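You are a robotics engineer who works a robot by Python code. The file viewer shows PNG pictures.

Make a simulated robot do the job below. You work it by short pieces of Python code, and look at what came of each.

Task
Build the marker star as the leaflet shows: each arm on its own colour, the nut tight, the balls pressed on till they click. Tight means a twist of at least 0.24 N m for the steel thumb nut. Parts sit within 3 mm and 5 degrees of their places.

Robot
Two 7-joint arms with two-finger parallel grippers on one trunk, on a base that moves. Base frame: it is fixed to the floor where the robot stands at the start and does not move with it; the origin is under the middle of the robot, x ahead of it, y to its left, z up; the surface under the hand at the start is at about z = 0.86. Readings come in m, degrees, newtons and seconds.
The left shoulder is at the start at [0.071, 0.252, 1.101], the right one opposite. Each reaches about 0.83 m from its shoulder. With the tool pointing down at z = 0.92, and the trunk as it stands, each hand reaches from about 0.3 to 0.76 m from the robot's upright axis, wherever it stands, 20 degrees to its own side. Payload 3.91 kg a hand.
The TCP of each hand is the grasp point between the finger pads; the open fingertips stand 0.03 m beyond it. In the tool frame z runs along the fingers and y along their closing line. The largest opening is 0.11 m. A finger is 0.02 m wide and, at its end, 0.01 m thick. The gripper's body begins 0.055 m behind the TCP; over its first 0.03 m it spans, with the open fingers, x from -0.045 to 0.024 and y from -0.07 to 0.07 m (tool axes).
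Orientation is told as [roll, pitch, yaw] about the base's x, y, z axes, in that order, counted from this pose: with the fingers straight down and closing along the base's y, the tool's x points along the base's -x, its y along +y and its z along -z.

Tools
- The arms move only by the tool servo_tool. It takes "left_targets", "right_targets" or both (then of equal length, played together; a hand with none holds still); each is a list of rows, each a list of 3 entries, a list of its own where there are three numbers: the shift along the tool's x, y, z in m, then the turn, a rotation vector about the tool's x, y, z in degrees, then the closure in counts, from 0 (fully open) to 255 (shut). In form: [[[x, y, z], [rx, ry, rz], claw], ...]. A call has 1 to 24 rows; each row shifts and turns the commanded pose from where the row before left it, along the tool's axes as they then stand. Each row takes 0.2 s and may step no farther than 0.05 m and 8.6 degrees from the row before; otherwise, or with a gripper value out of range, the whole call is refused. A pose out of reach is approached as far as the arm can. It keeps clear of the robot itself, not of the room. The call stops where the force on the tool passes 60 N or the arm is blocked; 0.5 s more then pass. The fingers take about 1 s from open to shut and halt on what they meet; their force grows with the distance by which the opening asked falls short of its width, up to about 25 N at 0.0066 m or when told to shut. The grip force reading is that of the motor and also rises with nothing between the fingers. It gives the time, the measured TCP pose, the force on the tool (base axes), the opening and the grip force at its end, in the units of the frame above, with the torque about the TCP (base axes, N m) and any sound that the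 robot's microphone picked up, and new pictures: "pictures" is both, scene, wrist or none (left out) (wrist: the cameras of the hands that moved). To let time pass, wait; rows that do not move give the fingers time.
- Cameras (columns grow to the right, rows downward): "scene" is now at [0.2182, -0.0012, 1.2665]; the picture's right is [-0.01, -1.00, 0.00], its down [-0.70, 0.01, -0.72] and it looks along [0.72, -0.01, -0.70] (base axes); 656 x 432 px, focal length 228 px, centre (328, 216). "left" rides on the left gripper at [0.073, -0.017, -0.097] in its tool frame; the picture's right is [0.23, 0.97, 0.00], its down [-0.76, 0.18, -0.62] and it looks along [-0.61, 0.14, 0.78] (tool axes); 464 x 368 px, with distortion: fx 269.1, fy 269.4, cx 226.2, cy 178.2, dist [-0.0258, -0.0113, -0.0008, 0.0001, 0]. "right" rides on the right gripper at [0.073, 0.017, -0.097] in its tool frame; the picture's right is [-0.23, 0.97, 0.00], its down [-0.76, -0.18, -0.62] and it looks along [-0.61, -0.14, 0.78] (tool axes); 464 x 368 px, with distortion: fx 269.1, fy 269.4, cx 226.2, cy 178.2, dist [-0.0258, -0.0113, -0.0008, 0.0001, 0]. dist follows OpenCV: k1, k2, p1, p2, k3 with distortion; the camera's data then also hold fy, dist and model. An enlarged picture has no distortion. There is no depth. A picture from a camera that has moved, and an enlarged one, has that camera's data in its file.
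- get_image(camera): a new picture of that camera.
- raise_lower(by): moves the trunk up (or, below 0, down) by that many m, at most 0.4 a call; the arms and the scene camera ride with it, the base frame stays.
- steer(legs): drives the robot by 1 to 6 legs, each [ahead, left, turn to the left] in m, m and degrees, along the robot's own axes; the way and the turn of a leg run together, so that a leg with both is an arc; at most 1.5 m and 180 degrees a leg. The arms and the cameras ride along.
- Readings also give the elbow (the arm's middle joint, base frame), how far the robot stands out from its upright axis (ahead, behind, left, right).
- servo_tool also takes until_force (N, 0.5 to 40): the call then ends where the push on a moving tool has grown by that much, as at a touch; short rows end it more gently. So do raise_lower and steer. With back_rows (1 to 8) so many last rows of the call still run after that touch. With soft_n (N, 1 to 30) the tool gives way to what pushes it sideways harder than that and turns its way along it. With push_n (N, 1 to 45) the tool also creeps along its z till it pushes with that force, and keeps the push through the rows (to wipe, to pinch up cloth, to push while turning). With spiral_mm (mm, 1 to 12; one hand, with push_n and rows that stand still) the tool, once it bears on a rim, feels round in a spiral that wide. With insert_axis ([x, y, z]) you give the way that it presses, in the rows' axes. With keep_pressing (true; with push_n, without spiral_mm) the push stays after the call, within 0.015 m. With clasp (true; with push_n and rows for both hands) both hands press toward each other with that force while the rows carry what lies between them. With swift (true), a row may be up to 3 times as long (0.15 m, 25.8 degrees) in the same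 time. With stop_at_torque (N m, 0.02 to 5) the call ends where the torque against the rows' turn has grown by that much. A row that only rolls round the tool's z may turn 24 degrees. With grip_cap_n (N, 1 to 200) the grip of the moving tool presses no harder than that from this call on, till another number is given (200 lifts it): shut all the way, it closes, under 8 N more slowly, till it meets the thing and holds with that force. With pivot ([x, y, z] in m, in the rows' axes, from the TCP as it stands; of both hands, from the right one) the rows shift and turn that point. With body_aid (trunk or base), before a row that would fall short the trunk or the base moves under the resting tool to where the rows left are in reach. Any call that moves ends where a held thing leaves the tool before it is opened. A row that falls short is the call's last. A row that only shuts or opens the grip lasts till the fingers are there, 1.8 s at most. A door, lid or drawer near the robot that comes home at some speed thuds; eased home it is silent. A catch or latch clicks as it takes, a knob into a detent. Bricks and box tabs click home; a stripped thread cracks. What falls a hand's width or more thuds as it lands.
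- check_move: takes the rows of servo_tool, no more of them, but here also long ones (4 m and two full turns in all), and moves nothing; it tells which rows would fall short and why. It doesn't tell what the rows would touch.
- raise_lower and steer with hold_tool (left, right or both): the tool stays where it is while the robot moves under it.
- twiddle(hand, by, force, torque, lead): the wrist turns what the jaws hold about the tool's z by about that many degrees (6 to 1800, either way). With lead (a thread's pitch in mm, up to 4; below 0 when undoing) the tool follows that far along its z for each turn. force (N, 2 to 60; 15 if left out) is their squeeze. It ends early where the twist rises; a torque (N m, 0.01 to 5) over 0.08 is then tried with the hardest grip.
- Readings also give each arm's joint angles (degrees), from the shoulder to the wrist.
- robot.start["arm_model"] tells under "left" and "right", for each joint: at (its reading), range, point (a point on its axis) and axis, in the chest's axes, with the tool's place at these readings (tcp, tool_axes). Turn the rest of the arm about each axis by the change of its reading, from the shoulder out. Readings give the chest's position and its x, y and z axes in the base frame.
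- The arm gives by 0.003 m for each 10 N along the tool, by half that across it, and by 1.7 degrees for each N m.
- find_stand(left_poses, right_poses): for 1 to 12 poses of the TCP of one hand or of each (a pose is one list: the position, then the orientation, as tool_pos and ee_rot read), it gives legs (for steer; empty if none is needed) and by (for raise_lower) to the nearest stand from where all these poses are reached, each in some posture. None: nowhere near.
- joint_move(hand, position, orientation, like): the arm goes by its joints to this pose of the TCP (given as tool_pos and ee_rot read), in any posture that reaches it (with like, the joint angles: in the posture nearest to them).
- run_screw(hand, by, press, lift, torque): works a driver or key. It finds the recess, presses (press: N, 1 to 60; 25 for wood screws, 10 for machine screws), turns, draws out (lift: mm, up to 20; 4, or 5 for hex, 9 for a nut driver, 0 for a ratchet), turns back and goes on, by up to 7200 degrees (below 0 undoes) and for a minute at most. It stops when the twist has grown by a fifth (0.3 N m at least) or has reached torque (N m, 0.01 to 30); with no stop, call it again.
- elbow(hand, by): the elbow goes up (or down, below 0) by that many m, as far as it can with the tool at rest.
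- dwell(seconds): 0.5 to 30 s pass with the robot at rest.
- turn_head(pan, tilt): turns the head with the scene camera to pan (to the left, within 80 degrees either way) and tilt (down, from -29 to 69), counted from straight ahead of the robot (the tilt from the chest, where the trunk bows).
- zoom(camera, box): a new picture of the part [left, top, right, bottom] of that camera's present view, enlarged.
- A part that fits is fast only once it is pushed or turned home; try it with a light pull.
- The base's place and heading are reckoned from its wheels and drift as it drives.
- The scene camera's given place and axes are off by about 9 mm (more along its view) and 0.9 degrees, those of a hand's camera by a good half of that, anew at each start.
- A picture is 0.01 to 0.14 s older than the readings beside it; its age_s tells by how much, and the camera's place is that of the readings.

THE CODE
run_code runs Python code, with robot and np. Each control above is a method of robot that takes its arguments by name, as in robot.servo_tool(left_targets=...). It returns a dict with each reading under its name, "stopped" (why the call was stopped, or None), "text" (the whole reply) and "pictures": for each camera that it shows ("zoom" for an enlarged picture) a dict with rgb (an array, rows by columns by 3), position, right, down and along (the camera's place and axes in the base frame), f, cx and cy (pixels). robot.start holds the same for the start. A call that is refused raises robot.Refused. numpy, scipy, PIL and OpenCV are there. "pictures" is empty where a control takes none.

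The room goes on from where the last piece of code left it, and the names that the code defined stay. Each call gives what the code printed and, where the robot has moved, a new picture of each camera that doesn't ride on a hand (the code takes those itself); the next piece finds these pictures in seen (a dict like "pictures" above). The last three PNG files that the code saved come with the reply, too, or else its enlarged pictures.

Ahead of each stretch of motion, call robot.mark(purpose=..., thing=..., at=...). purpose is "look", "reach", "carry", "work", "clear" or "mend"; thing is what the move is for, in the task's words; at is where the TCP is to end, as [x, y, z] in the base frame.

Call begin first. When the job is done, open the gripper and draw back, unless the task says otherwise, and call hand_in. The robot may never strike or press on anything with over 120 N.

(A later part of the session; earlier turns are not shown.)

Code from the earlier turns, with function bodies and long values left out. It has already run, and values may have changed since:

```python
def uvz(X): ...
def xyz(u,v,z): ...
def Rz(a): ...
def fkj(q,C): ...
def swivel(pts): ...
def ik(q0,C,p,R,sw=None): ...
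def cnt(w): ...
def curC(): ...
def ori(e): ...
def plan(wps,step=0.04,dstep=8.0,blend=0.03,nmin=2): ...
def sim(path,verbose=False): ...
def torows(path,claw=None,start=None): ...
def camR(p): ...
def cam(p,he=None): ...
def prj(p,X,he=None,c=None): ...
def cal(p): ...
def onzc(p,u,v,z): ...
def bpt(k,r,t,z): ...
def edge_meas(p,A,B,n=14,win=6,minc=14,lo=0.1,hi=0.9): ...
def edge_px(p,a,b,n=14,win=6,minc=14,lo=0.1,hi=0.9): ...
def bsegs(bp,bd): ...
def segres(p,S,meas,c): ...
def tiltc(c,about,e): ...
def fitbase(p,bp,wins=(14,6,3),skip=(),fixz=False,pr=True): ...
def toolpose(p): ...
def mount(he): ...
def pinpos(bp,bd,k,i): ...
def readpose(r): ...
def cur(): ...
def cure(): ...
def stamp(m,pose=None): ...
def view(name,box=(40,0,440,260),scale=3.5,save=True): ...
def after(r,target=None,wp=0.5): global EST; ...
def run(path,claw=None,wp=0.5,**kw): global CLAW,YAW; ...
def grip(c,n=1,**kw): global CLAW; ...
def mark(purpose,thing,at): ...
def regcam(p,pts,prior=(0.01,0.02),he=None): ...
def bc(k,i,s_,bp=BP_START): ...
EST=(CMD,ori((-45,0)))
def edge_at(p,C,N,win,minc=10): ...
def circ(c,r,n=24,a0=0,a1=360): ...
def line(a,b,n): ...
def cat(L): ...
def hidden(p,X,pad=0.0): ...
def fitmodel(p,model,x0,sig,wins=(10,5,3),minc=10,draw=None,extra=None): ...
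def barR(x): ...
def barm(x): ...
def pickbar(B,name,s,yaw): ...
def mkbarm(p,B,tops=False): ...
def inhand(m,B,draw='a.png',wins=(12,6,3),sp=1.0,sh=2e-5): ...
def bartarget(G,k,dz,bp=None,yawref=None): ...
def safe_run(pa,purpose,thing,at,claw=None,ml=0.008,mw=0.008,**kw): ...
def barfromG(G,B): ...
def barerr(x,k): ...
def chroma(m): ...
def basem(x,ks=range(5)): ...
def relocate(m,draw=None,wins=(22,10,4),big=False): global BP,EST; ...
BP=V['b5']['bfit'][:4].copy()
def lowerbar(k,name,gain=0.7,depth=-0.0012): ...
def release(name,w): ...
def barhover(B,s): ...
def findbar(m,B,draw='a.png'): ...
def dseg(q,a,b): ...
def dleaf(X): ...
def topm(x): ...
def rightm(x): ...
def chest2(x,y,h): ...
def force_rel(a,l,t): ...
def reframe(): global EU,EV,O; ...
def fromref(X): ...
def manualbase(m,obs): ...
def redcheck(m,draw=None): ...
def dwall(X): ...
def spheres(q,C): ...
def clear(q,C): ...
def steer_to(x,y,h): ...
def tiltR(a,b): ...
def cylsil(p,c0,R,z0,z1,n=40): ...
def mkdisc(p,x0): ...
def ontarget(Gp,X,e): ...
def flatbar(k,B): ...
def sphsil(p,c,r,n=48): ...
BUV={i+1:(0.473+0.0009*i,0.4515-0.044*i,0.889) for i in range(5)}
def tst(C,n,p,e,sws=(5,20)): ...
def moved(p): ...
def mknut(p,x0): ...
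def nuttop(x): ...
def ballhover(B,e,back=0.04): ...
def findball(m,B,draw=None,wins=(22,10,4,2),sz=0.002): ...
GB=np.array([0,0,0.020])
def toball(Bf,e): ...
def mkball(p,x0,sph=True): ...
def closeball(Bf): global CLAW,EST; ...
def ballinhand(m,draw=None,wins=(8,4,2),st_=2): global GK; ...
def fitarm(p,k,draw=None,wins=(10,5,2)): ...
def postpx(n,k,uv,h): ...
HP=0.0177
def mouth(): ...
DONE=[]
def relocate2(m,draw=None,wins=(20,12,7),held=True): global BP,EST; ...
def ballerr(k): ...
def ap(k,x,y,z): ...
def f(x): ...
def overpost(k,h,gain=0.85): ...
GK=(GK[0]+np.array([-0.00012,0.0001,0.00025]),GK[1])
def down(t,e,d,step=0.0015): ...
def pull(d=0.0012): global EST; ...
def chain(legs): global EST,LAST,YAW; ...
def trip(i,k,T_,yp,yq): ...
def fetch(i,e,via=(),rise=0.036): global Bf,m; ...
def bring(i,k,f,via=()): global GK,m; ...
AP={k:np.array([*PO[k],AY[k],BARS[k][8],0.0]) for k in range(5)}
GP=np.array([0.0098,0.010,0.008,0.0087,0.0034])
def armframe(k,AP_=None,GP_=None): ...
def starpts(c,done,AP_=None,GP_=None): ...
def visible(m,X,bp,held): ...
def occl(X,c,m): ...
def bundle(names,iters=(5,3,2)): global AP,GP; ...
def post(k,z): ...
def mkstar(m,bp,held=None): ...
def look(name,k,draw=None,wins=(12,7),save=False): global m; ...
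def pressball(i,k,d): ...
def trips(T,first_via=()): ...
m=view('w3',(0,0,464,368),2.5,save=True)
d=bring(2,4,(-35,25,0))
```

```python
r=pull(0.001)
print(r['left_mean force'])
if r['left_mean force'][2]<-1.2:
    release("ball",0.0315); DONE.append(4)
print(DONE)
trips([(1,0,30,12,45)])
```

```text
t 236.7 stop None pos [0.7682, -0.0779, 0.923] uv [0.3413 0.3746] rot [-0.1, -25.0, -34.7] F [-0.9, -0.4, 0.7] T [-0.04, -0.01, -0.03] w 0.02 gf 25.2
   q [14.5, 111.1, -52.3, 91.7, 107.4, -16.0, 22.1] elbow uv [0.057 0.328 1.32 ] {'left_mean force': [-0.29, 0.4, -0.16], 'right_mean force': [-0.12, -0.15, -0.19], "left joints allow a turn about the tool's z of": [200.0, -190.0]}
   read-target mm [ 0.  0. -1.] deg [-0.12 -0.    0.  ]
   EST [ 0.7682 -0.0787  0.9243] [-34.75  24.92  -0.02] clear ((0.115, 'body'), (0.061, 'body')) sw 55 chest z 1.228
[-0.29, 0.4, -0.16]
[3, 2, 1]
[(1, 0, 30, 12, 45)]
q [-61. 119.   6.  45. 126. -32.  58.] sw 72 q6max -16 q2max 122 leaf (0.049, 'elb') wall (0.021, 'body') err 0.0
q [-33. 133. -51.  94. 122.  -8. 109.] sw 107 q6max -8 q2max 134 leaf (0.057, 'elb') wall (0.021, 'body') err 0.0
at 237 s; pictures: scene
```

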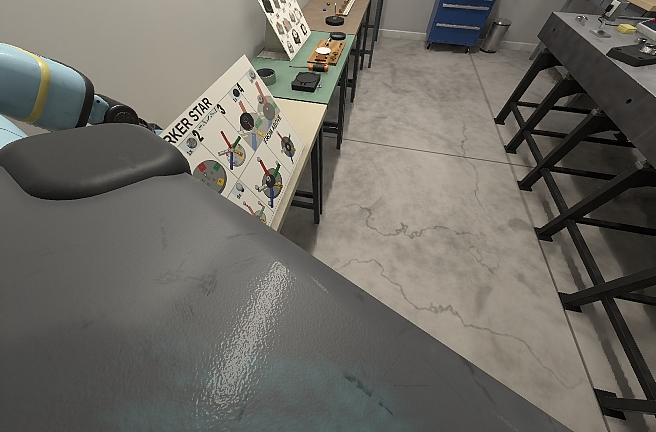

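```python
r=pull(0.001)
print(r['left_mean force'])
d=look('k2h',4)
if r['left_mean force'][2]<-1.2:
    release("ball",0.0315); DONE.append(4)
print(DONE)
```

```text
t 237.8 stop None pos [0.7682, -0.0779, 0.923] uv [0.3413 0.3746] rot [-0.1, -24.9, -34.7] F [-1.2, -1.0, -3.4] T [0.01, 0.02, 0.0] w 0.02 gf 24.9
   q [14.7, 111.1, -52.4, 91.7, 107.5, -16.1, 22.0] elbow uv [0.054 0.331 1.32 ] {'left_mean force': [-0.48, -0.3, -3.1], 'right_mean force': [0.02, -0.11, -0.11], "left joints allow a turn about the tool's z of": [200.0, -190.0]}
   read-target mm [ 0.6  0.5 -2.4] deg [-0.02  0.12 -0.03]
   EST [ 0.7684 -0.0785  0.9245] [-34.75  24.9   -0.04] clear ((0.115, 'body'), (0.061, 'body')) sw 55 chest z 1.228
[-0.48, -0.3, -3.1]
fit [0.66578, -0.0306, 0.87749, 46.01937, -0.01467, -0.00765] 
  sd [5e-05, 3e-05, 9e-05, 0.02467, 0.02834, 0.02894] in 87 / 92 / 389 med 0.29
fit [0.66583, -0.03061, 0.87735, 46.00745, -0.10017, -0.05922] 
  sd [7e-05, 4e-05, 0.00018, 0.03232, 0.08722, 0.10429] in 92 / 93 / 389 med 0.29
base change [0.15 0.16 0.92 0.  ]
mouth - seat mm (fwd,left,up) [-0.2  -0.01  0.66] axis lean [-0.5 -0.6]
t 238.5 stop None pos [0.7701, -0.0797, 0.9248] uv [0.3439 0.3747] rot [-0.1, -24.9, -34.7] F [0.5, -0.5, -0.7] T [-0.01, -0.01, -0.01] w 0.0311 gf 0.1
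   q [15.0, 111.1, -52.3, 91.6, 107.7, -16.5, 21.6] elbow uv [0.054 0.331 1.32 ] {'left_mean force': [-0.59, -0.35, -0.92], 'right_mean force': [0.34, 0.06, -0.06], "left joints allow a turn about the tool's z of": [200.0, -190.0]}
   read-target mm [ 0.9 -1.   0.2] deg [-0.15 -0.07 -0.06]
   EST [ 0.7687 -0.0789  0.9246] [-34.78  24.85  -0.03] clear ((0.116, 'body'), (0.062, 'body')) sw 55 chest z 1.2281
[3, 2, 1, 4]
at 238 s; pictures: scene, 1256_zoom.png, 1257_zoom.png, 1258_zoom.png
```

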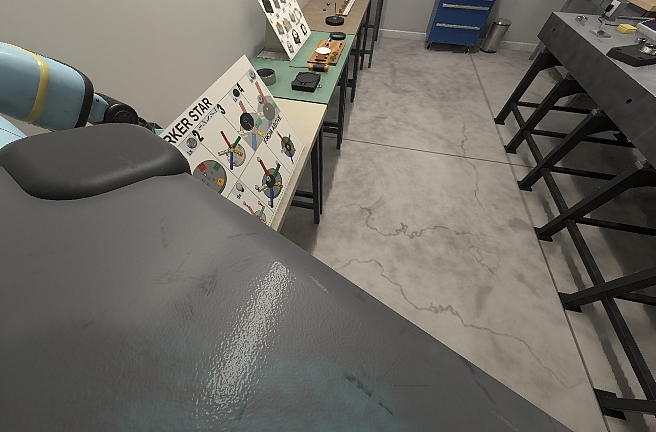

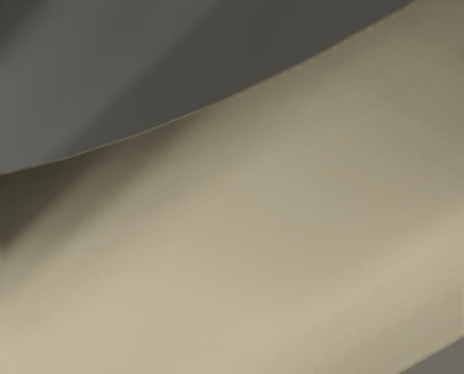

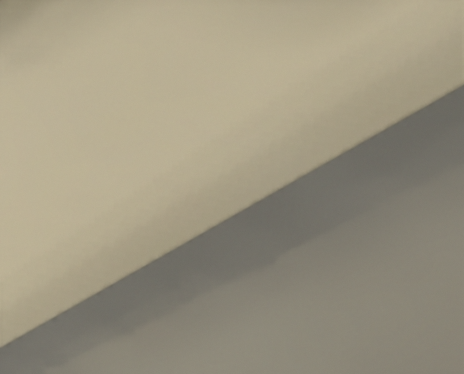

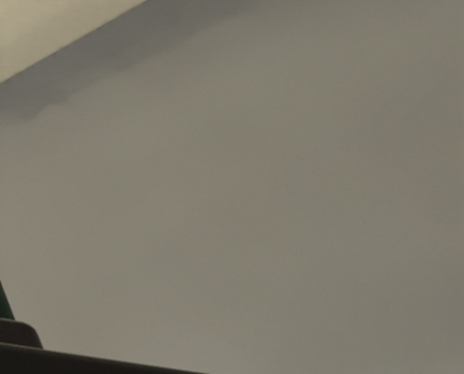

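```python
trips([(1,0,30,12,45)])
print(BUV, uvz(post(0,0.029)), uvz(post(4,0.029)), uvz(post(1,0.029)))
```

```text
[(1, 0, 30, 12, 45)]
q [-61. 119.   6.  45. 126. -32.  58.] sw 72 q6max -17 q2max 122 leaf (0.049, 'elb') wall (0.021, 'body') err 0.0
q [-33. 133. -51.  94. 121.  -8. 109.] sw 107 q6max -8 q2max 134 leaf (0.058, 'elb') wall (0.021, 'body') err 0.0
{1: (0.4733, 0.451, 0.8887), 2: (0.4743, 0.4067, 0.8887), 3: (0.4753, 0.3625, 0.8887), 4: (0.4762, 0.3183, 0.8887), 5: (0.47659999999999997, 0.2755, 0.889)} [0.2308 0.4817 0.9063] [0.3499 0.3758 0.9064] [0.1318 0.3657 0.9063]
at 238 s; pictures: none, as the robot has not moved
```

```python
B=xyz(*BUV[1]);p,R=EST;e=(12,30,0)
pa=plan([(p+[0,0,0.036]-0.008*R[:,2],cure()),(ballhover(B,e,0.066),e),(ballhover(B,e,0.036),e)],blend=0.018,step=0.03)
sim(pa,True)
print(robot.check_move(left_targets=torows(pa))['text'])
for j in robot.start['arm_model']['left'].items(): print(j)
```

```text
[0.342 0.374 0.936] [-35.  25.  -0.] [ 16. 113. -53.  93. 109. -17.  22.] 0.0 (0.117, 'body') (0.064, 'body') 55
[0.341 0.374 0.961] [-34.  25.  -0.] [ 19. 116. -54.  95. 111. -19.  20.] 0.0 (0.125, 'body') (0.063, 'body') 55
[0.354 0.379 0.967] [-28.  26.  -0.] [ 13. 117. -49.  93. 109. -19.  30.] 0.0 (0.129, 'fore') (0.059, 'body') 57
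[0.372 0.386 0.966] [-21.  26.  -0.] [  3. 118. -42.  90. 107. -19.  42.] 0.0 (0.124, 'fore') (0.054, 'body') 60
[0.39  0.393 0.966] [-13.  27.  -0.] [ -7. 119. -35.  86. 107. -19.  52.] 0.0 (0.119, 'fore') (0.051, 'body') 64
[0.408 0.399 0.965] [-6. 28. -0.] [-15. 120. -29.  81. 108. -22.  60.] 0.0 (0.115, 'fore') (0.049, 'body') 66
[0.426 0.406 0.964] [ 2. 29. -0.] [-24. 121. -23.  75. 111. -25.  66.] 0.0 (0.106, 'fore') (0.048, 'body') 69
[0.444 0.413 0.962] [ 9. 30. -0.] [-32. 122. -16.  68. 115. -29.  70.] 0.0 (0.097, 'fore') (0.048, 'body') 71
[0.455 0.423 0.947] [12. 30.  0.] [-41. 121. -10.  60. 118. -31.  68.] 0.0 (0.091, 'fore') (0.041, 'body') 71
[0.458 0.427 0.937] [12. 30.  0.] [-45. 121.  -6.  57. 119. -31.  66.] 0.0 (0.09, 'fore') (0.036, 'body') 71
sim rows 10 leaf (0.09, 'fore') wall (0.036, 'body') err 0.0 q [-45. 121.  -6.  57. 119. -31.  66.] sw 71
every row is in reach
('at', [124.91, 42.02, -65.79, 109.32, 103.93, -114.47, 71.18])
('range', [[-66.0, 170.0], [-23.0, 147.0], [-147.0, 147.0], [2.0, 144.0], [-164.0, 164.0], [-115.0, 115.0], [-172.0, 172.0]])
('point', [[0.02, 0.182, 0.0], [0.02, 0.252, 0.0], [0.0808, 0.3188, 0.0424], [0.2307, 0.4544, 0.1621], [0.2555, 0.382, 0.2307], [0.2658, 0.2022, 0.3364], [0.293, 0.2021, 0.2886]])
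('axis', [[0.0, -1.0, 0.0], [-0.5723, 0.0, 0.8201], [-0.6092, -0.6694, -0.4252], [0.747, -0.3046, -0.5909], [-0.0494, 0.8609, -0.5063], [-0.8233, -0.3221, -0.4673], [-0.4942, 0.0018, 0.8694]])
('slides', [False, False, False, False, False, False, False])
('tcp', [0.3597, 0.2018, 0.1713])
('tool_axes', [[-0.8694, 0.0006, -0.4942], [0.0014, 1.0, -0.0013], [0.4942, -0.0018, -0.8694]])
at 238 s; pictures: scene
```

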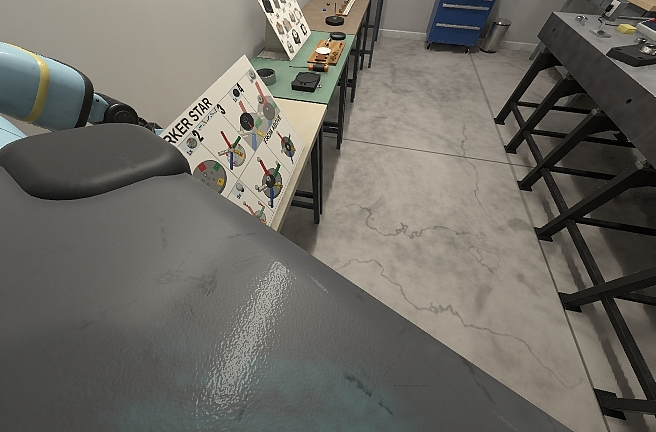

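```python
print(uvz(ballhover(B,e,0.066)))
p0=p+[0,0,0.036]-0.008*R[:,2];p1=ballhover(B,e,0.066)
for fr,yw,tl in [(0.3,-30,27),(0.3,-35,27),(0.5,-25,28),(0.5,-30,28),(0.5,-35,28),(0.5,-30,25),(0.5,-35,25),(0.7,-30,25)]:
    print(fr,yw,tl);trips([(1,0,30,12,45)],first_via=[(p0+fr*(p1-p0),(yw,tl,0))])
```

```text
[0.4502 0.4147 0.9632]
0.3 -30 27
[(1, 0, 30, 12, 45)]
q [-61. 119.   8.  45. 123. -33.  59.] sw 70 q6max -17 q2max 120 leaf (0.05, 'elb') wall (0.021, 'body') err 0.0
q [-31. 132. -51.  94. 115.  -9. 114.] sw 105 q6max -9 q2max 133 leaf (0.059, 'elb') wall (0.021, 'body') err 0.0
0.3 -35 27
[(1, 0, 30, 12, 45)]
q [-61. 118.  10.  45. 121. -33.  60.] sw 68 q6max -17 q2max 119 leaf (0.05, 'elb') wall (0.021, 'body') err 0.0
q [-28. 130. -51.  94. 107. -12. 119.] sw 101 q6max -12 q2max 132 leaf (0.059, 'elb') wall (0.021, 'body') err 0.0
0.5 -25 28
[(1, 0, 30, 12, 45)]
q [-61. 118.  10.  45. 122. -33.  60.] sw 69 q6max -17 q2max 119 leaf (0.05, 'elb') wall (0.021, 'body') err 0.0
q [-29. 131. -51.  94. 110. -11. 118.] sw 103 q6max -11 q2max 132 leaf (0.059, 'elb') wall (0.021, 'body') err 0.0
0.5 -30 28
[(1, 0, 30, 12, 45)]
q [-62. 117.  12.  45. 119. -34.  60.] sw 67 q6max -17 q2max 117 leaf (0.05, 'elb') wall (0.021, 'body') err 0.0
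q [-24. 128. -51.  94. 101. -15. 123.] sw 97 q6max -15 q2max 131 leaf (0.059, 'elb') wall (0.021, 'body') err 0.0
0.5 -35 28
[(1, 0, 30, 12, 45)]
q [-62. 116.  15.  45. 116. -35.  61.] sw 64 q6max -17 q2max 116 leaf (0.051, 'elb') wall (0.021, 'body') err 0.0
q [-14. 124. -51.  94.  92. -23. 126.] sw 86 q6max -23 q2max 128 leaf (0.06, 'elb') wall (0.021, 'body') err 0.0
0.5 -30 25
[(1, 0, 30, 12, 45)]
q [-62. 117.  13.  45. 118. -34.  61.] sw 65 q6max -17 q2max 117 leaf (0.05, 'elb') wall (0.021, 'body') err 0.0
q [-19. 126. -51.  94.  96. -19. 125.] sw 91 q6max -19 q2max 129 leaf (0.059, 'elb') wall (0.021, 'body') err 0.0
0.5 -35 25
[(1, 0, 30, 12, 45)]
q [-62. 116.  16.  45. 115. -35.  62.] sw 63 q6max -17 q2max 116 leaf (0.051, 'elb') wall (0.021, 'body') err 0.0
q [-11. 122. -52.  94.  89. -26. 126.] sw 83 q6max -26 q2max 126 leaf (0.06, 'elb') wall (0.021, 'body') err 0.0
0.7 -30 25
[(1, 0, 30, 12, 45)]
q [-63. 116.  17.  45. 113. -36.  62.] sw 61 q6max -17 q2max 116 leaf (0.051, 'elb') wall (0.021, 'body') err 0.0
q [ -7. 120. -52.  94.  87. -29. 125.] sw 79 q6max -29 q2max 125 leaf (0.06, 'elb') wall (0.021, 'body') err 0.0
at 238 s; pictures: none, as the robot has not moved
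```

```python
f=(45,30,0);g=ontarget(GB,B,e);s_=ontarget(GB,post(0,0.029),f)
via=(p0+0.55*(p1-p0),(-28,26,0))
W=[(p0,cure()),via,(p1,e),(ballhover(B,e,0.036),e),(g,e),(np.r_[g[:2],0.972],e),(np.r_[(g[:2]+s_[:2])/2,0.97],(28,30,0)),(np.r_[s_[:2],0.968],f),(s_,f)]
paw=np.array([np.r_[a,b] for a,b in W])
try:
    c=robot.check_move(left_targets=torows(paw));print(c['text'],list(c.keys()))
except Exception as ex: print(ex)
C=curC()
for nm,P_,E_,q0 in (('pick',g,e,[-61,119,6,45,126,-32,58]),('place',s_,f,[-19,126,-51,94,96,-19,125])):
    q=np.array(q0,float)
    for sw in (100,85,70,55,40,25,10):
        q,er=ik(q,C,P_,ori(E_),sw);print(nm,sw,np.round(q),round(er,1),clear(q,C),round(swivel(fkj(q,C)[2])))
```

```text
every row is in reach ['stopped', 'text', 'every row is in reach', 'pictures']
pick 100 [-62. 129. -16.  45. 164. -26.  41.] 0.0 ((0.038, 'elb'), (0.021, 'body')) 97
pick 85 [-61. 124.  -6.  45. 144. -28.  51.] 0.0 ((0.044, 'elb'), (0.021, 'body')) 85
pick 70 [-61. 119.   8.  45. 124. -32.  59.] 0.0 ((0.049, 'elb'), (0.021, 'body')) 70
pick 55 [-65. 113.  25.  45. 106. -38.  63.] 0.0 ((0.051, 'elb'), (0.021, 'body')) 55
pick 40 [-66. 112.  30.  46. 103. -39.  64.] 0.2 ((0.052, 'elb'), (0.022, 'body')) 52
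pick 25 [-66. 112.  30.  46. 102. -39.  64.] 0.4 ((0.052, 'elb'), (0.022, 'body')) 51
pick 10 [-66. 112.  30.  46. 102. -39.  64.] 0.6 ((0.052, 'elb'), (0.022, 'body')) 51
place 100 [-27. 130. -51.  94. 105. -13. 121.] 0.0 ((0.11, 'fore'), (0.024, 'body')) 100
place 85 [-13. 123. -51.  94.  91. -24. 126.] 0.0 ((0.125, 'fore'), (0.024, 'body')) 85
place 70 [  4. 117. -56.  94.  82. -36. 124.] 0.0 ((0.136, 'fore'), (0.024, 'body')) 70
place 55 [ 27. 111. -66.  94.  75. -47. 121.] 0.0 ((0.141, 'cam'), (0.024, 'body')) 55
place 40 [ 57. 108. -84.  94.  68. -58. 116.] 0.0 ((0.141, 'cam'), (0.024, 'body')) 40
place 25 [  90.  109. -105.   94.   61.  -68.  111.] 0.0 ((0.141, 'cam'), (0.024, 'body')) 25
place 10 [ 118.  113. -119.   94.   53.  -77.  104.] 0.0 ((0.141, 'cam'), (0.024, 'body')) 10
at 238 s; pictures: scene
```

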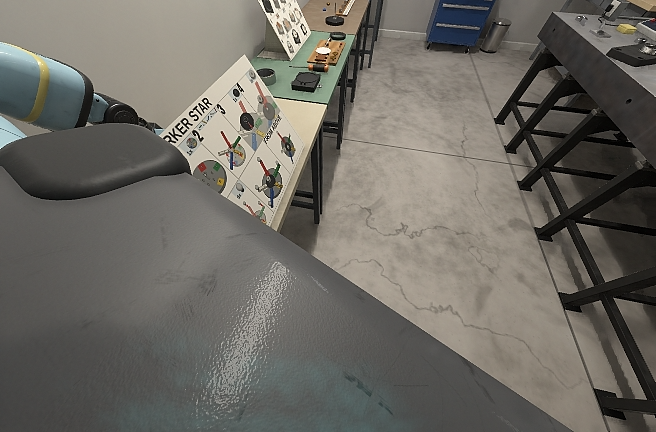

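```python
def starclear(t,TR):
    S=[(t+TR@[0.078,-0.018,-0.105],0.028)]+[(t+TR@[x,y,zz],0.0) for x in (-0.045,0.024) for y in np.linspace(-0.07,0.07,9) for zz in (-0.055,-0.085,-0.11)]
    O=[(post(k,0.029),0.0105) for k in (1,2,3,4)]+[(np.r_[BP[:2],0.915],0.014)]
    return round(min(np.linalg.norm(a-b)-r-s for a,r in S for b,s in O),3)
for yp in (0,5,12,18):
  for T_ in (30,33,36):
    E_=(yp,T_,0);P_=ontarget(GB,B,E_);q=np.array([-61,119,6,45,126,-32,58.]);o=[]
    for sw in (85,70,55):
        q,er=ik(q,C,P_,ori(E_),sw);o.append(round(q[0]))
    print(yp,T_,o,np.round(q),clear(q,C),starclear(P_,ori(E_)),starclear(ontarget(GB,post(0,0.029),(45,T_,0)),ori((45,T_,0))))
```

```text
0 30 [-57, -57, -60] [-60. 111.  20.  49. 110. -31.  49.] ((0.066, 'elb'), (0.01, 'body')) 0.036 0.023
0 33 [-55, -54, -57] [-57. 110.  18.  53. 101. -29.  58.] ((0.071, 'elb'), (0.014, 'body')) 0.031 0.015
0 36 [-54, -52, -55] [-55. 110.  15.  56.  90. -27.  69.] ((0.075, 'elb'), (0.017, 'body')) 0.027 0.008
5 30 [-58, -58, -61] [-61. 112.  22.  48. 108. -34.  56.] ((0.061, 'elb'), (0.015, 'body')) 0.045 0.023
5 33 [-57, -56, -59] [-59. 111.  20.  52.  99. -32.  65.] ((0.066, 'elb'), (0.018, 'body')) 0.041 0.015
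5 36 [-55, -54, -57] [-57. 111.  18.  55.  89. -30.  74.] ((0.07, 'elb'), (0.022, 'body')) 0.037 0.008
12 30 [-61, -61, -65] [-65. 113.  25.  45. 106. -38.  63.] ((0.051, 'elb'), (0.021, 'body')) 0.058 0.023
12 33 [-59, -59, -62] [-62. 113.  23.  49.  98. -36.  72.] ((0.057, 'elb'), (0.025, 'body')) 0.055 0.015
12 36 [-58, -57, -61] [-61. 113.  21.  53.  89. -35.  80.] ((0.06, 'elb'), (0.029, 'body')) 0.052 0.008
18 30 [-64, -64, -66] [-66. 117.  21.  42. 112. -40.  67.] ((0.041, 'elb'), (0.028, 'body')) 0.063 0.023
18 33 [-62, -62, -66] [-66. 115.  26.  46.  99. -40.  76.] ((0.046, 'elb'), (0.032, 'body')) 0.059 0.015
18 36 [-61, -61, -64] [-64. 114.  25.  49.  91. -39.  84.] ((0.05, 'elb'), (0.036, 'body')) 0.055 0.008
at 238 s; pictures: none, as the robot has not moved
```

```python
e=(10,30,0);p1=ballhover(B,e,0.066)
fetch(1,e,via=[(p0+0.5*(p1-p0),(-22,27,0))])
m2=view('k1w',(0,0,464,368),2.5,save=True)
```

```text
sim rows 10 leaf (0.093, 'elb') wall (0.034, 'body') err 0.0 q [-44. 118.  -4.  58. 114. -32.  66.] sw 67
t 240.8 stop None pos [0.8888, -0.1241, 0.938] uv [0.4588 0.4283] rot [0.1, -30.0, 9.8] F [0.5, 0.7, 0.4] T [-0.01, -0.02, -0.02] w 0.0311 gf 0.1
   q [-44.4, 115.7, 1.6, 57.1, 108.8, -34.4, 66.6] elbow uv [0.159 0.264 1.271] {"left joints allow a turn about the tool's z of": [240.0, -130.0]}
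   read-target mm [ 1.3 -0.7  0.5] deg [ 0.07  0.02 -0.19]
   EST [ 0.8883 -0.1237  0.9374] [ 9.88 30.    0.04] clear ((0.091, 'elb'), (0.032, 'body')) sw 61 chest z 1.2278
fit [0.91584, -0.11853, 0.88881] 
  sd [0.00013, 5e-05, 9e-05] in 70 / 71 / 72 med 0.21
ball off mm [0.6399 0.0255 0.1078]
sim rows 5 leaf (0.053, 'elb') wall (0.019, 'body') err 0.0 q [-61. 116.  13.  46. 118. -33.  59.] sw 65
t 242.2 stop None pos [0.9059, -0.1202, 0.9053] uv [0.468  0.4432] rot [0.1, -30.0, 9.7] F [-0.8, -0.4, -0.4] T [-0.01, -0.01, -0.01] w 0.0311 gf 0.0
   q [-61.8, 116.2, 14.1, 45.4, 117.6, -33.3, 57.8] elbow uv [0.17  0.26  1.227] {"left joints allow a turn about the tool's z of": [230.0, -130.0]}
   read-target mm [-0.6  0.1 -0.5] deg [ 0.11 -0.05 -0.22]
   EST [ 0.9055 -0.1202  0.9058] [ 9.86 30.03  0.06] clear ((0.051, 'elb'), (0.018, 'body')) sw 64 chest z 1.2278
fit [0.91594, -0.11918, 0.88912] 
  sd [9e-05, 4e-05, 5e-05] in 68 / 70 / 72 med 0.42
in tool [-0.6606 -0.7828 19.6767]
at 242 s; pictures: scene, a.png, v_k1w.png
```

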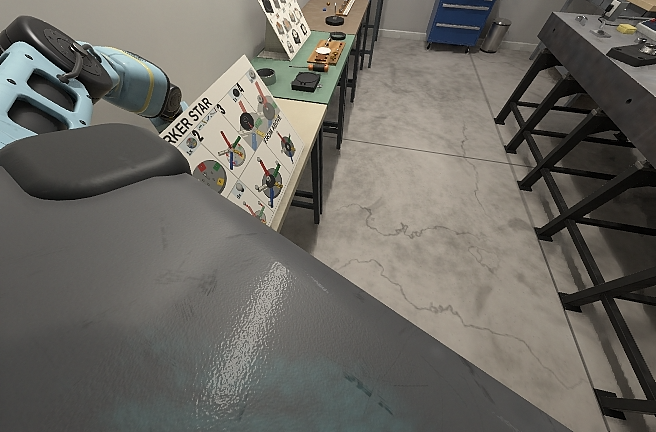

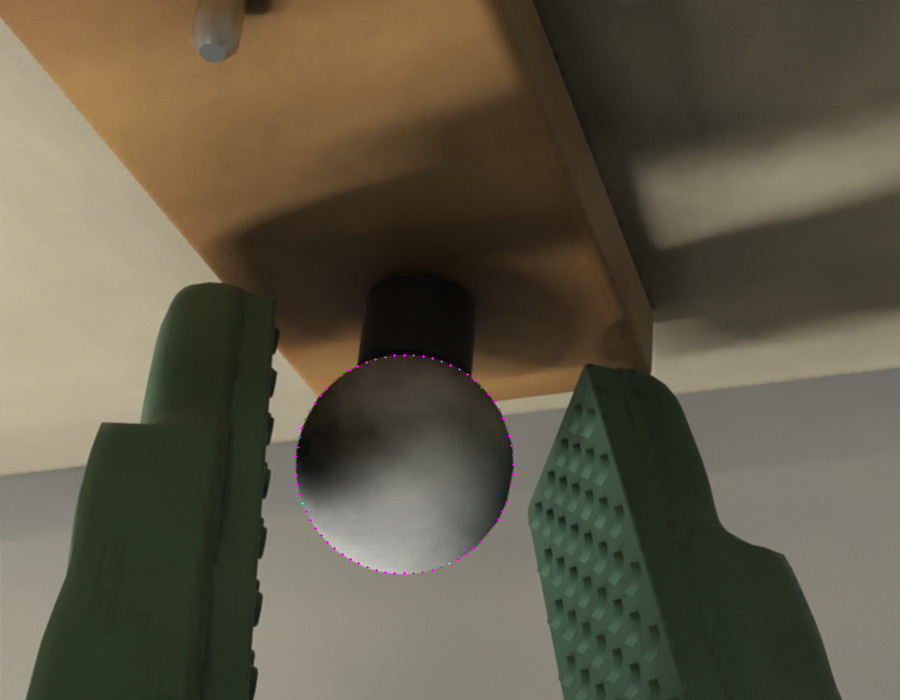

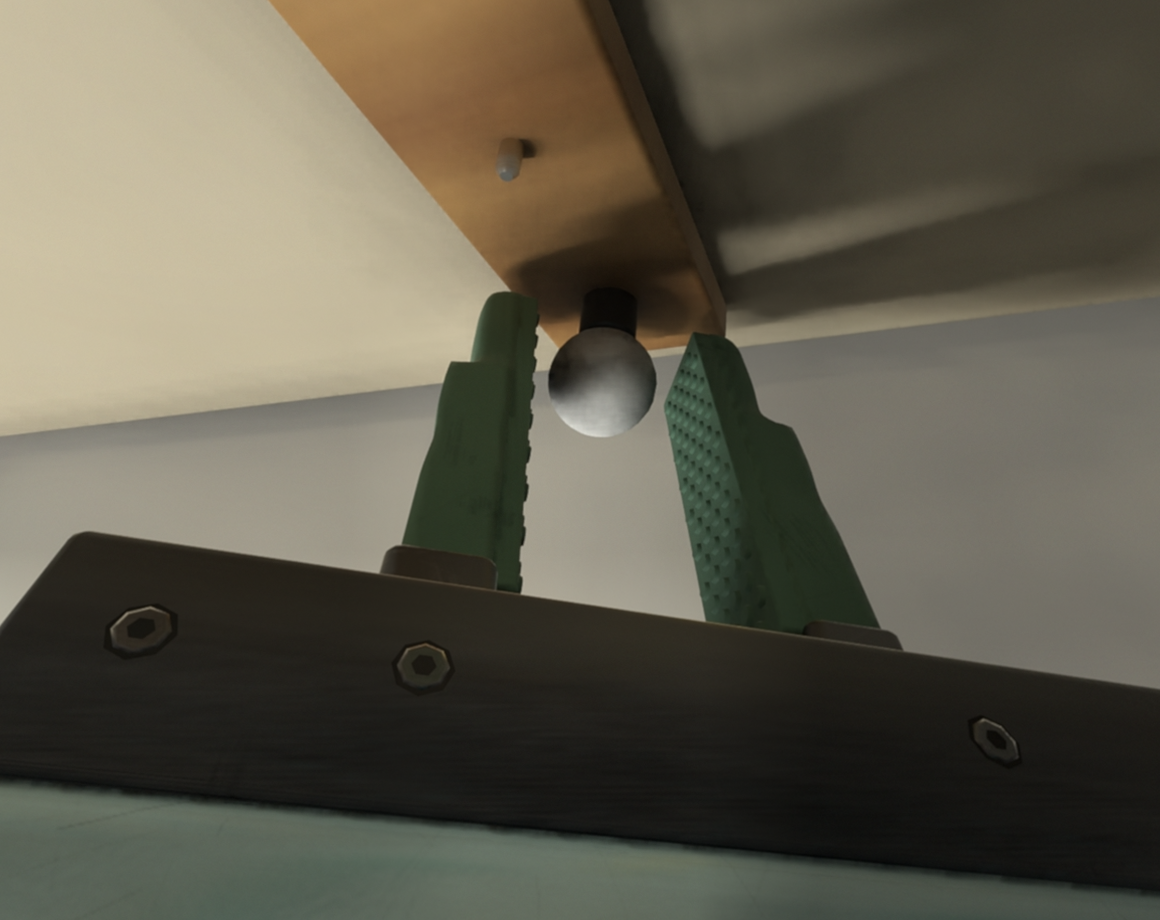

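```python
t,R=EST;e=cure();f=(45,30,0);s_=ontarget(GB,post(0,0.029),f)
for via in ([],[(0.35,0.44,(30,30,0))],[(0.35,0.44,(38,30,0))],[(0.3,0.445,(42,30,0))],[(0.35,0.44,(38,22,0))]):
    print(via);chain([[(np.r_[t[:2],0.972],e)]+[(xyz(u,v,0.972),ee) for u,v,ee in via]+[(np.r_[s_[:2],0.968],f),(s_,f)]])
```

```text
[]
q [-19. 126. -51.  95.  95. -20. 125.] sw 91 q6max -20 q2max 129 leaf (0.062, 'elb') wall (0.019, 'body') err 0.0
[(0.35, 0.44, (30, 30, 0))]
q [-17. 125. -51.  95.  94. -21. 125.] sw 89 q6max -21 q2max 129 leaf (0.061, 'elb') wall (0.019, 'body') err 0.0
[(0.35, 0.44, (38, 30, 0))]
q [-16. 125. -51.  95.  93. -22. 125.] sw 88 q6max -22 q2max 128 leaf (0.061, 'elb') wall (0.019, 'body') err 0.0
[(0.3, 0.445, (42, 30, 0))]
q [-16. 125. -51.  95.  93. -21. 125.] sw 89 q6max -21 q2max 129 leaf (0.061, 'elb') wall (0.019, 'body') err 0.0
[(0.35, 0.44, (38, 22, 0))]
q [-18. 126. -51.  95.  95. -20. 125.] sw 91 q6max -20 q2max 129 leaf (0.061, 'elb') wall (0.019, 'body') err 0.0
at 242 s; pictures: none, as the robot has not moved
```

```python
d=bring(1,0,(45,30,0),via=[(0.33,0.447,(34,30,0))])
```

```text
t 243.1 stop None pos [0.9059, -0.1202, 0.9055] uv [0.468  0.4432] rot [0.2, -30.0, 9.7] F [0.3, 0.3, 0.9] T [-0.03, 0.01, -0.01] w 0.0202 gf 24.6
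   q [-61.7, 116.2, 14.0, 45.4, 117.6, -33.3, 57.8] elbow uv [0.17  0.26  1.227] {'left_mean force': [-0.19, -0.06, 0.01], 'right_mean force': [-0.01, 0.07, 0.05], "left joints allow a turn about the tool's z of": [230.0, -130.0]}
   read-target mm [-0.4  0.7 -0.1] deg [ 0.11 -0.03 -0.09]
   EST [ 0.9055 -0.1207  0.9058] [ 9.81 30.05  0.1 ] clear ((0.052, 'elb'), (0.018, 'body')) sw 64 chest z 1.2278
sim rows 16 leaf (0.055, 'elb') wall (0.02, 'body') err 0.0 q [-14. 126. -52.  95.  95. -22. 123.] sw 88
t 246.6 stop None pos [0.7605, 0.0699, 0.9349] uv [0.2304 0.4726] rot [-0.2, -30.0, 45.2] F [-0.2, 0.2, 0.2] T [-0.01, 0.01, -0.02] w 0.0202 gf 24.7
   q [-8.8, 123.4, -53.2, 95.0, 91.6, -25.7, 123.3] elbow uv [0.104 0.28  1.363] {"left joints allow a turn about the tool's z of": [290.0, -50.0]}
   read-target mm [-0.6  1.1 -0.2] deg [-0.12 -0.08  0.1 ]
   EST [0.7596 0.0691 0.935 ] [45.09 29.99 -0.09] clear ((0.131, 'fore'), (0.022, 'body')) sw 83 chest z 1.2278
fit [0.76847, 0.0788, 0.91625, -1.19973, -0.34314, 0.00598, 0.01895] 
  sd [0.00013, 0.0002, 0.00014, 0.30312, 0.19873, 1e-05, 1e-05] in 69 / 73 / 116 med 0.3
ball in tool [-2.0293  0.6081 22.867 ] axis: fwd tilt 30.6 side 1.0
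fit [0.76861, 0.07903, 0.9161, -1.49096, -0.23864, 0.00598, 0.01895] 
  sd [0.0001, 0.00017, 0.00011, 0.28473, 0.18264, 1e-05, 1e-05] in 72 / 77 / 116 med 0.25
ball in tool [-2.1796  0.676  23.1274] axis: fwd tilt 30.9 side 1.1
fit [0.6713, -0.02161, 0.86871, 45.73713, 9e-05, 0.02294] 
  sd [0.00015, 0.0002, 0.00018, 0.03741, 0.0299, 0.02977] in 41 / 51 / 354 med 0.31
fit [0.67143, -0.02168, 0.86893, 45.82041, 0.02315, 0.20448] 
  sd [0.00023, 0.00026, 0.00042, 0.06398, 0.18062, 0.1736] in 43 / 45 / 389 med 0.15
base change [ 5.88  8.83 -8.89 -0.19]
mouth - seat mm (fwd,left,up) [-7.47 -0.89 18.95] axis lean [0.8 1.4]
at 247 s; pictures: scene, a.png
```

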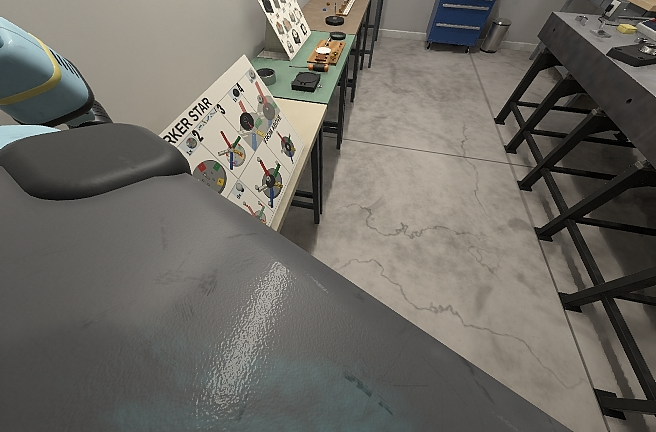

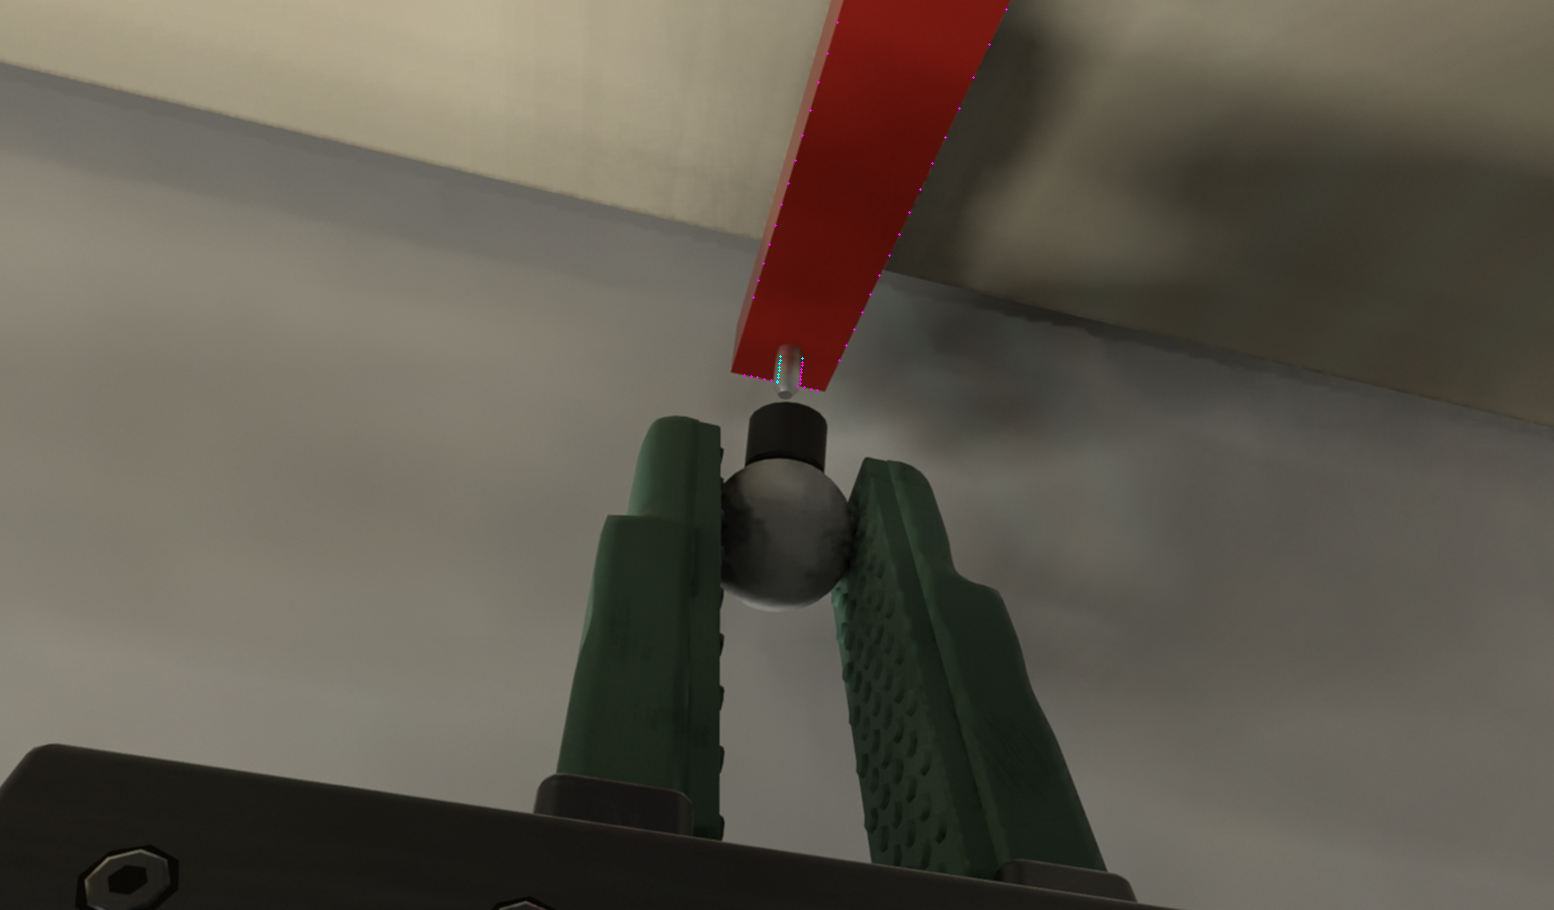

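```python
print(BP,GK,HP)
mz=view('k1z',(200,70,290,190),9,save=True)
```

```text
[ 0.6717 -0.0217  0.8687 45.8204] (array([-0.0022,  0.0007,  0.0231]), array([-0.513 ,  0.02  , -0.8581])) 0.0177
at 247 s; pictures: v_k1z.png
```

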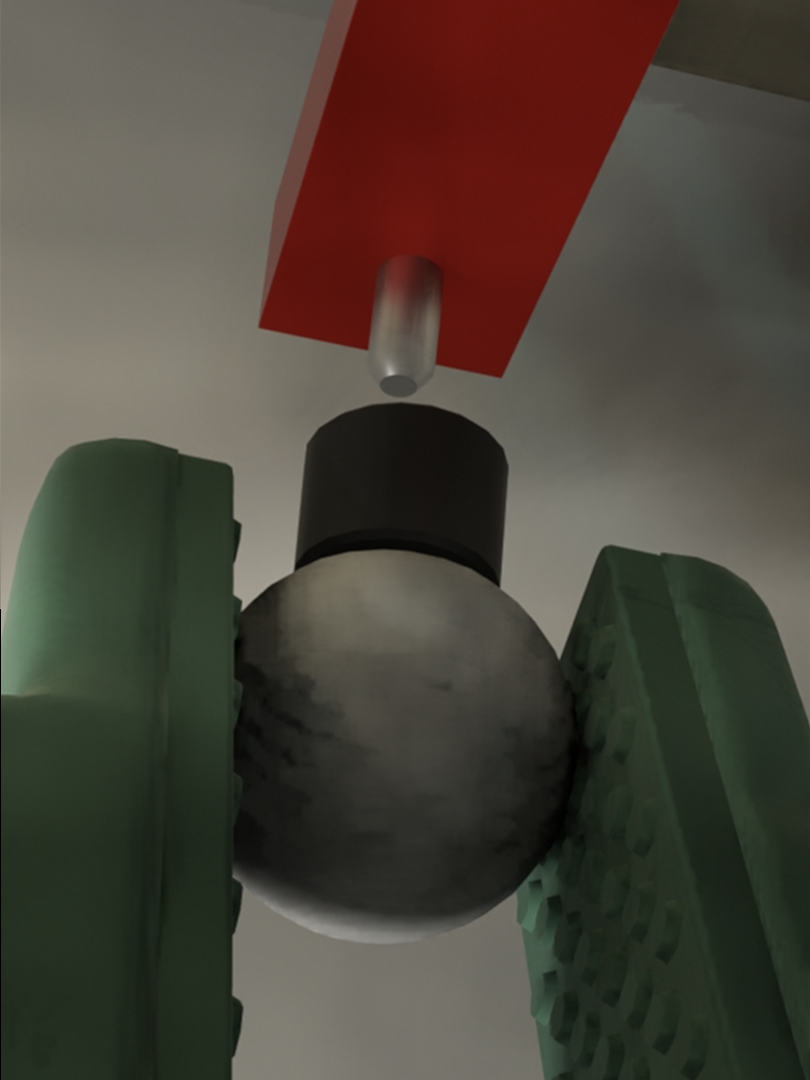

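```python
EST=m['T0'];BP=m['BP0'].copy();stamp(m);stamp(mz);mz['T0']=mz['T']
GK=(np.array([0.0,-0.00019,0.0191]),np.array([-0.5,0,-0.866]))
x=ballinhand(mz,'b.png',wins=(10,5,3));x=ballinhand(mz,'b.png',wins=(4,3))
```

```text
fit [0.76667, 0.07605, 0.91844, -0.17458, -0.68273, 0.00598, 0.01895] 
  sd [4e-05, 7e-05, 4e-05, 0.13878, 0.08423, 1e-05, 1e-05] in 75 / 81 / 116 med 0.31
ball in tool [-0.3311 -0.0618 19.3586] axis: fwd tilt 29.6 side 0.5
fit [0.76667, 0.07605, 0.91844, -0.1777, -0.68276, 0.00598, 0.01895] 
  sd [4e-05, 7e-05, 4e-05, 0.13869, 0.08418, 1e-05, 1e-05] in 75 / 81 / 116 med 0.3
ball in tool [-0.3328 -0.0608 19.3613] axis: fwd tilt 29.6 side 0.5
at 247 s; pictures: b.png
```

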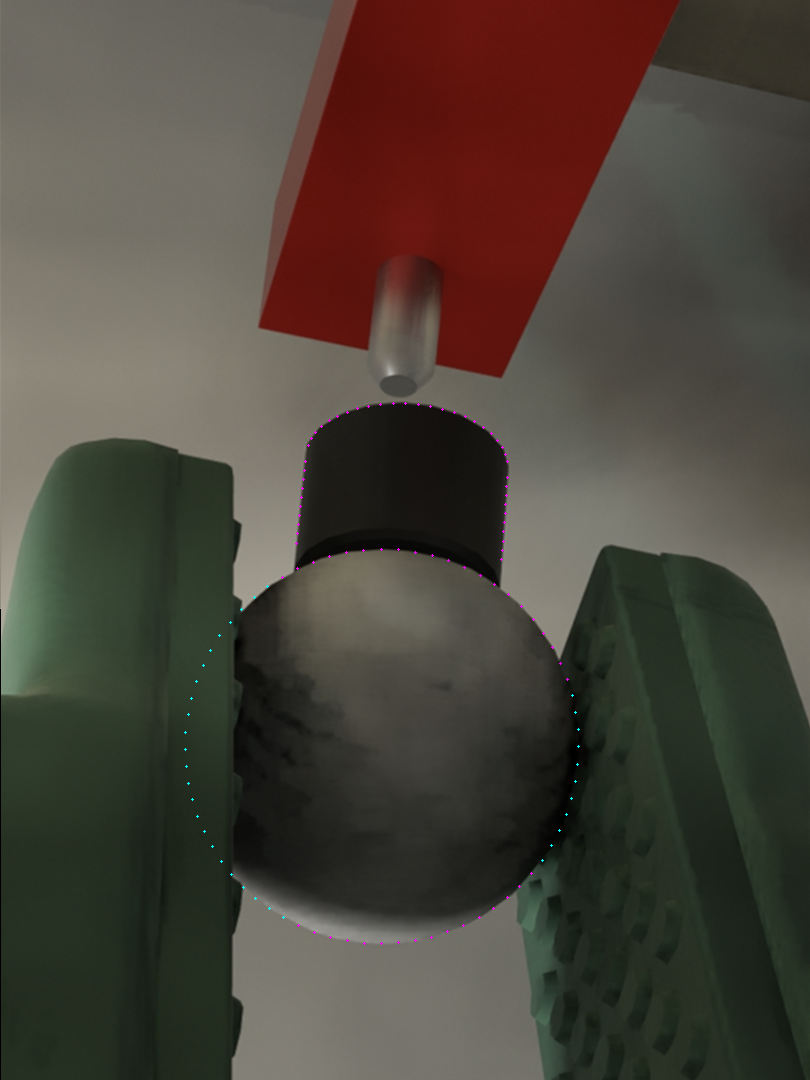

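```python
def redmod(mm,bp,postvis=True):
    a,R=armframe(0);w=GP[2];e1=AP[0][3];cl=R.T@(Rz(bp[3]).T@(cam(mm)[0]-bp[:3])-a)
    A=[line([e1-0.075,w,0],[e1-0.001,w,0],50),line([e1-0.075,-w,0],[e1-0.001,-w,0],50),line([e1,-w+0.0005,0],[e1,-0.0035,0],10),line([e1,0.0035,0],[e1,w-0.0005,0],10)]
    if postvis:
        d=cl-[e1-0.008,0,0];n_=np.array([-d[1],d[0],0])/np.hypot(d[0],d[1])
        for s_ in(-1,1): q_=np.array([e1-0.008,0,0])+s_*0.0019*n_;A.append(line(q_,q_+[0,0,0.005],8))
    X,T=cat(A);X=a+X@R.T;T=T@R.T;t,Rr=mm['T'];ok=visible(mm,X,bp,t+Rr@GK[0]);X,T=X[ok],T[ok];P0=a+R@[e1-0.008,0,0]
    def mod(x): Q=tiltR(x[4],x[5])@Rz(x[3]);return x[:3]+(X-P0)@Q.T,T@Q.T
    return mod,P0
def redfit(mm,draw=None,wins=(30,16,8,4,3),sz=0.002):
    global BP
    mod,P0=redmod(mm,BP);x0=np.r_[post(0,0.0098),BP[3],0,0]
    im=mm['rgb'].astype(np.float32);red=np.clip(((im[...,0]-im[...,1])/(im[...,0]+im[...,1]+10))*330,0,255);mr=dict(mm);mr['F32']=np.repeat(red[...,None],3,2)
    x=fitmodel(mr,mod,x0,[.003,.003,0.001,.3,.1,.1],wins=wins[:-1],minc=30)
    x=fitmodel(mm,mod,np.r_[x[:4],0,0],[.003,.003,sz,.3,.2,.2],wins=wins[-2:],minc=6,draw=draw)
    BP=np.r_[x[:3]-Rz(x[3])@P0,x[3]];print('BP',BP);return ballerr(0)
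m5=view('k1y',(190,0,330,190),6,save=False)
BP=m['BP0'].copy();d=redfit(m5,'a.png');d=redfit(mz,'b.png',wins=(8,6,4,3));print(GP)
print('tip px',prj(mz,np.array([post(0,HP),post(0,0.0098)])))
```

```text
fit [0.76792, 0.07581, 0.8856, 45.90178, -0.05119, 0.08214] 
  sd [7e-05, 9e-05, 8e-05, 0.0241, 0.08424, 0.08634] in 110 / 123 / 130 med 0.17
fit [0.76785, 0.07568, 0.88577, 45.91801, 0.00127, 0.08944] 
  sd [9e-05, 0.00012, 0.0001, 0.03142, 0.12121, 0.12833] in 110 / 123 / 130 med 0.09
BP [ 0.6662 -0.0307  0.8762 45.918 ]
mouth - seat mm (fwd,left,up) [-0.45  0.9  13.67] axis lean [-0.4  0.6]
fit [0.76774, 0.07549, 0.8859, 45.86922, 0.05771, 0.04192] 
  sd [6e-05, 8e-05, 7e-05, 0.04409, 0.07918, 0.08759] in 59 / 74 / 136 med 0.09
fit [0.76762, 0.07531, 0.88609, 45.88874, 0.09062, 0.06004] 
  sd [7e-05, 0.0001, 8e-05, 0.05679, 0.1263, 0.15392] in 59 / 72 / 136 med 0.05
BP [ 0.666  -0.031   0.8766 45.8887]
mouth - seat mm (fwd,left,up) [-0.03  1.   13.35] axis lean [-0.4  0.6]
[0.0096 0.0093 0.008  0.0089 0.0034]
tip px [[398.1024 383.3057]
 [409.6247 275.9868]]
at 247 s; pictures: a.png, b.png
```

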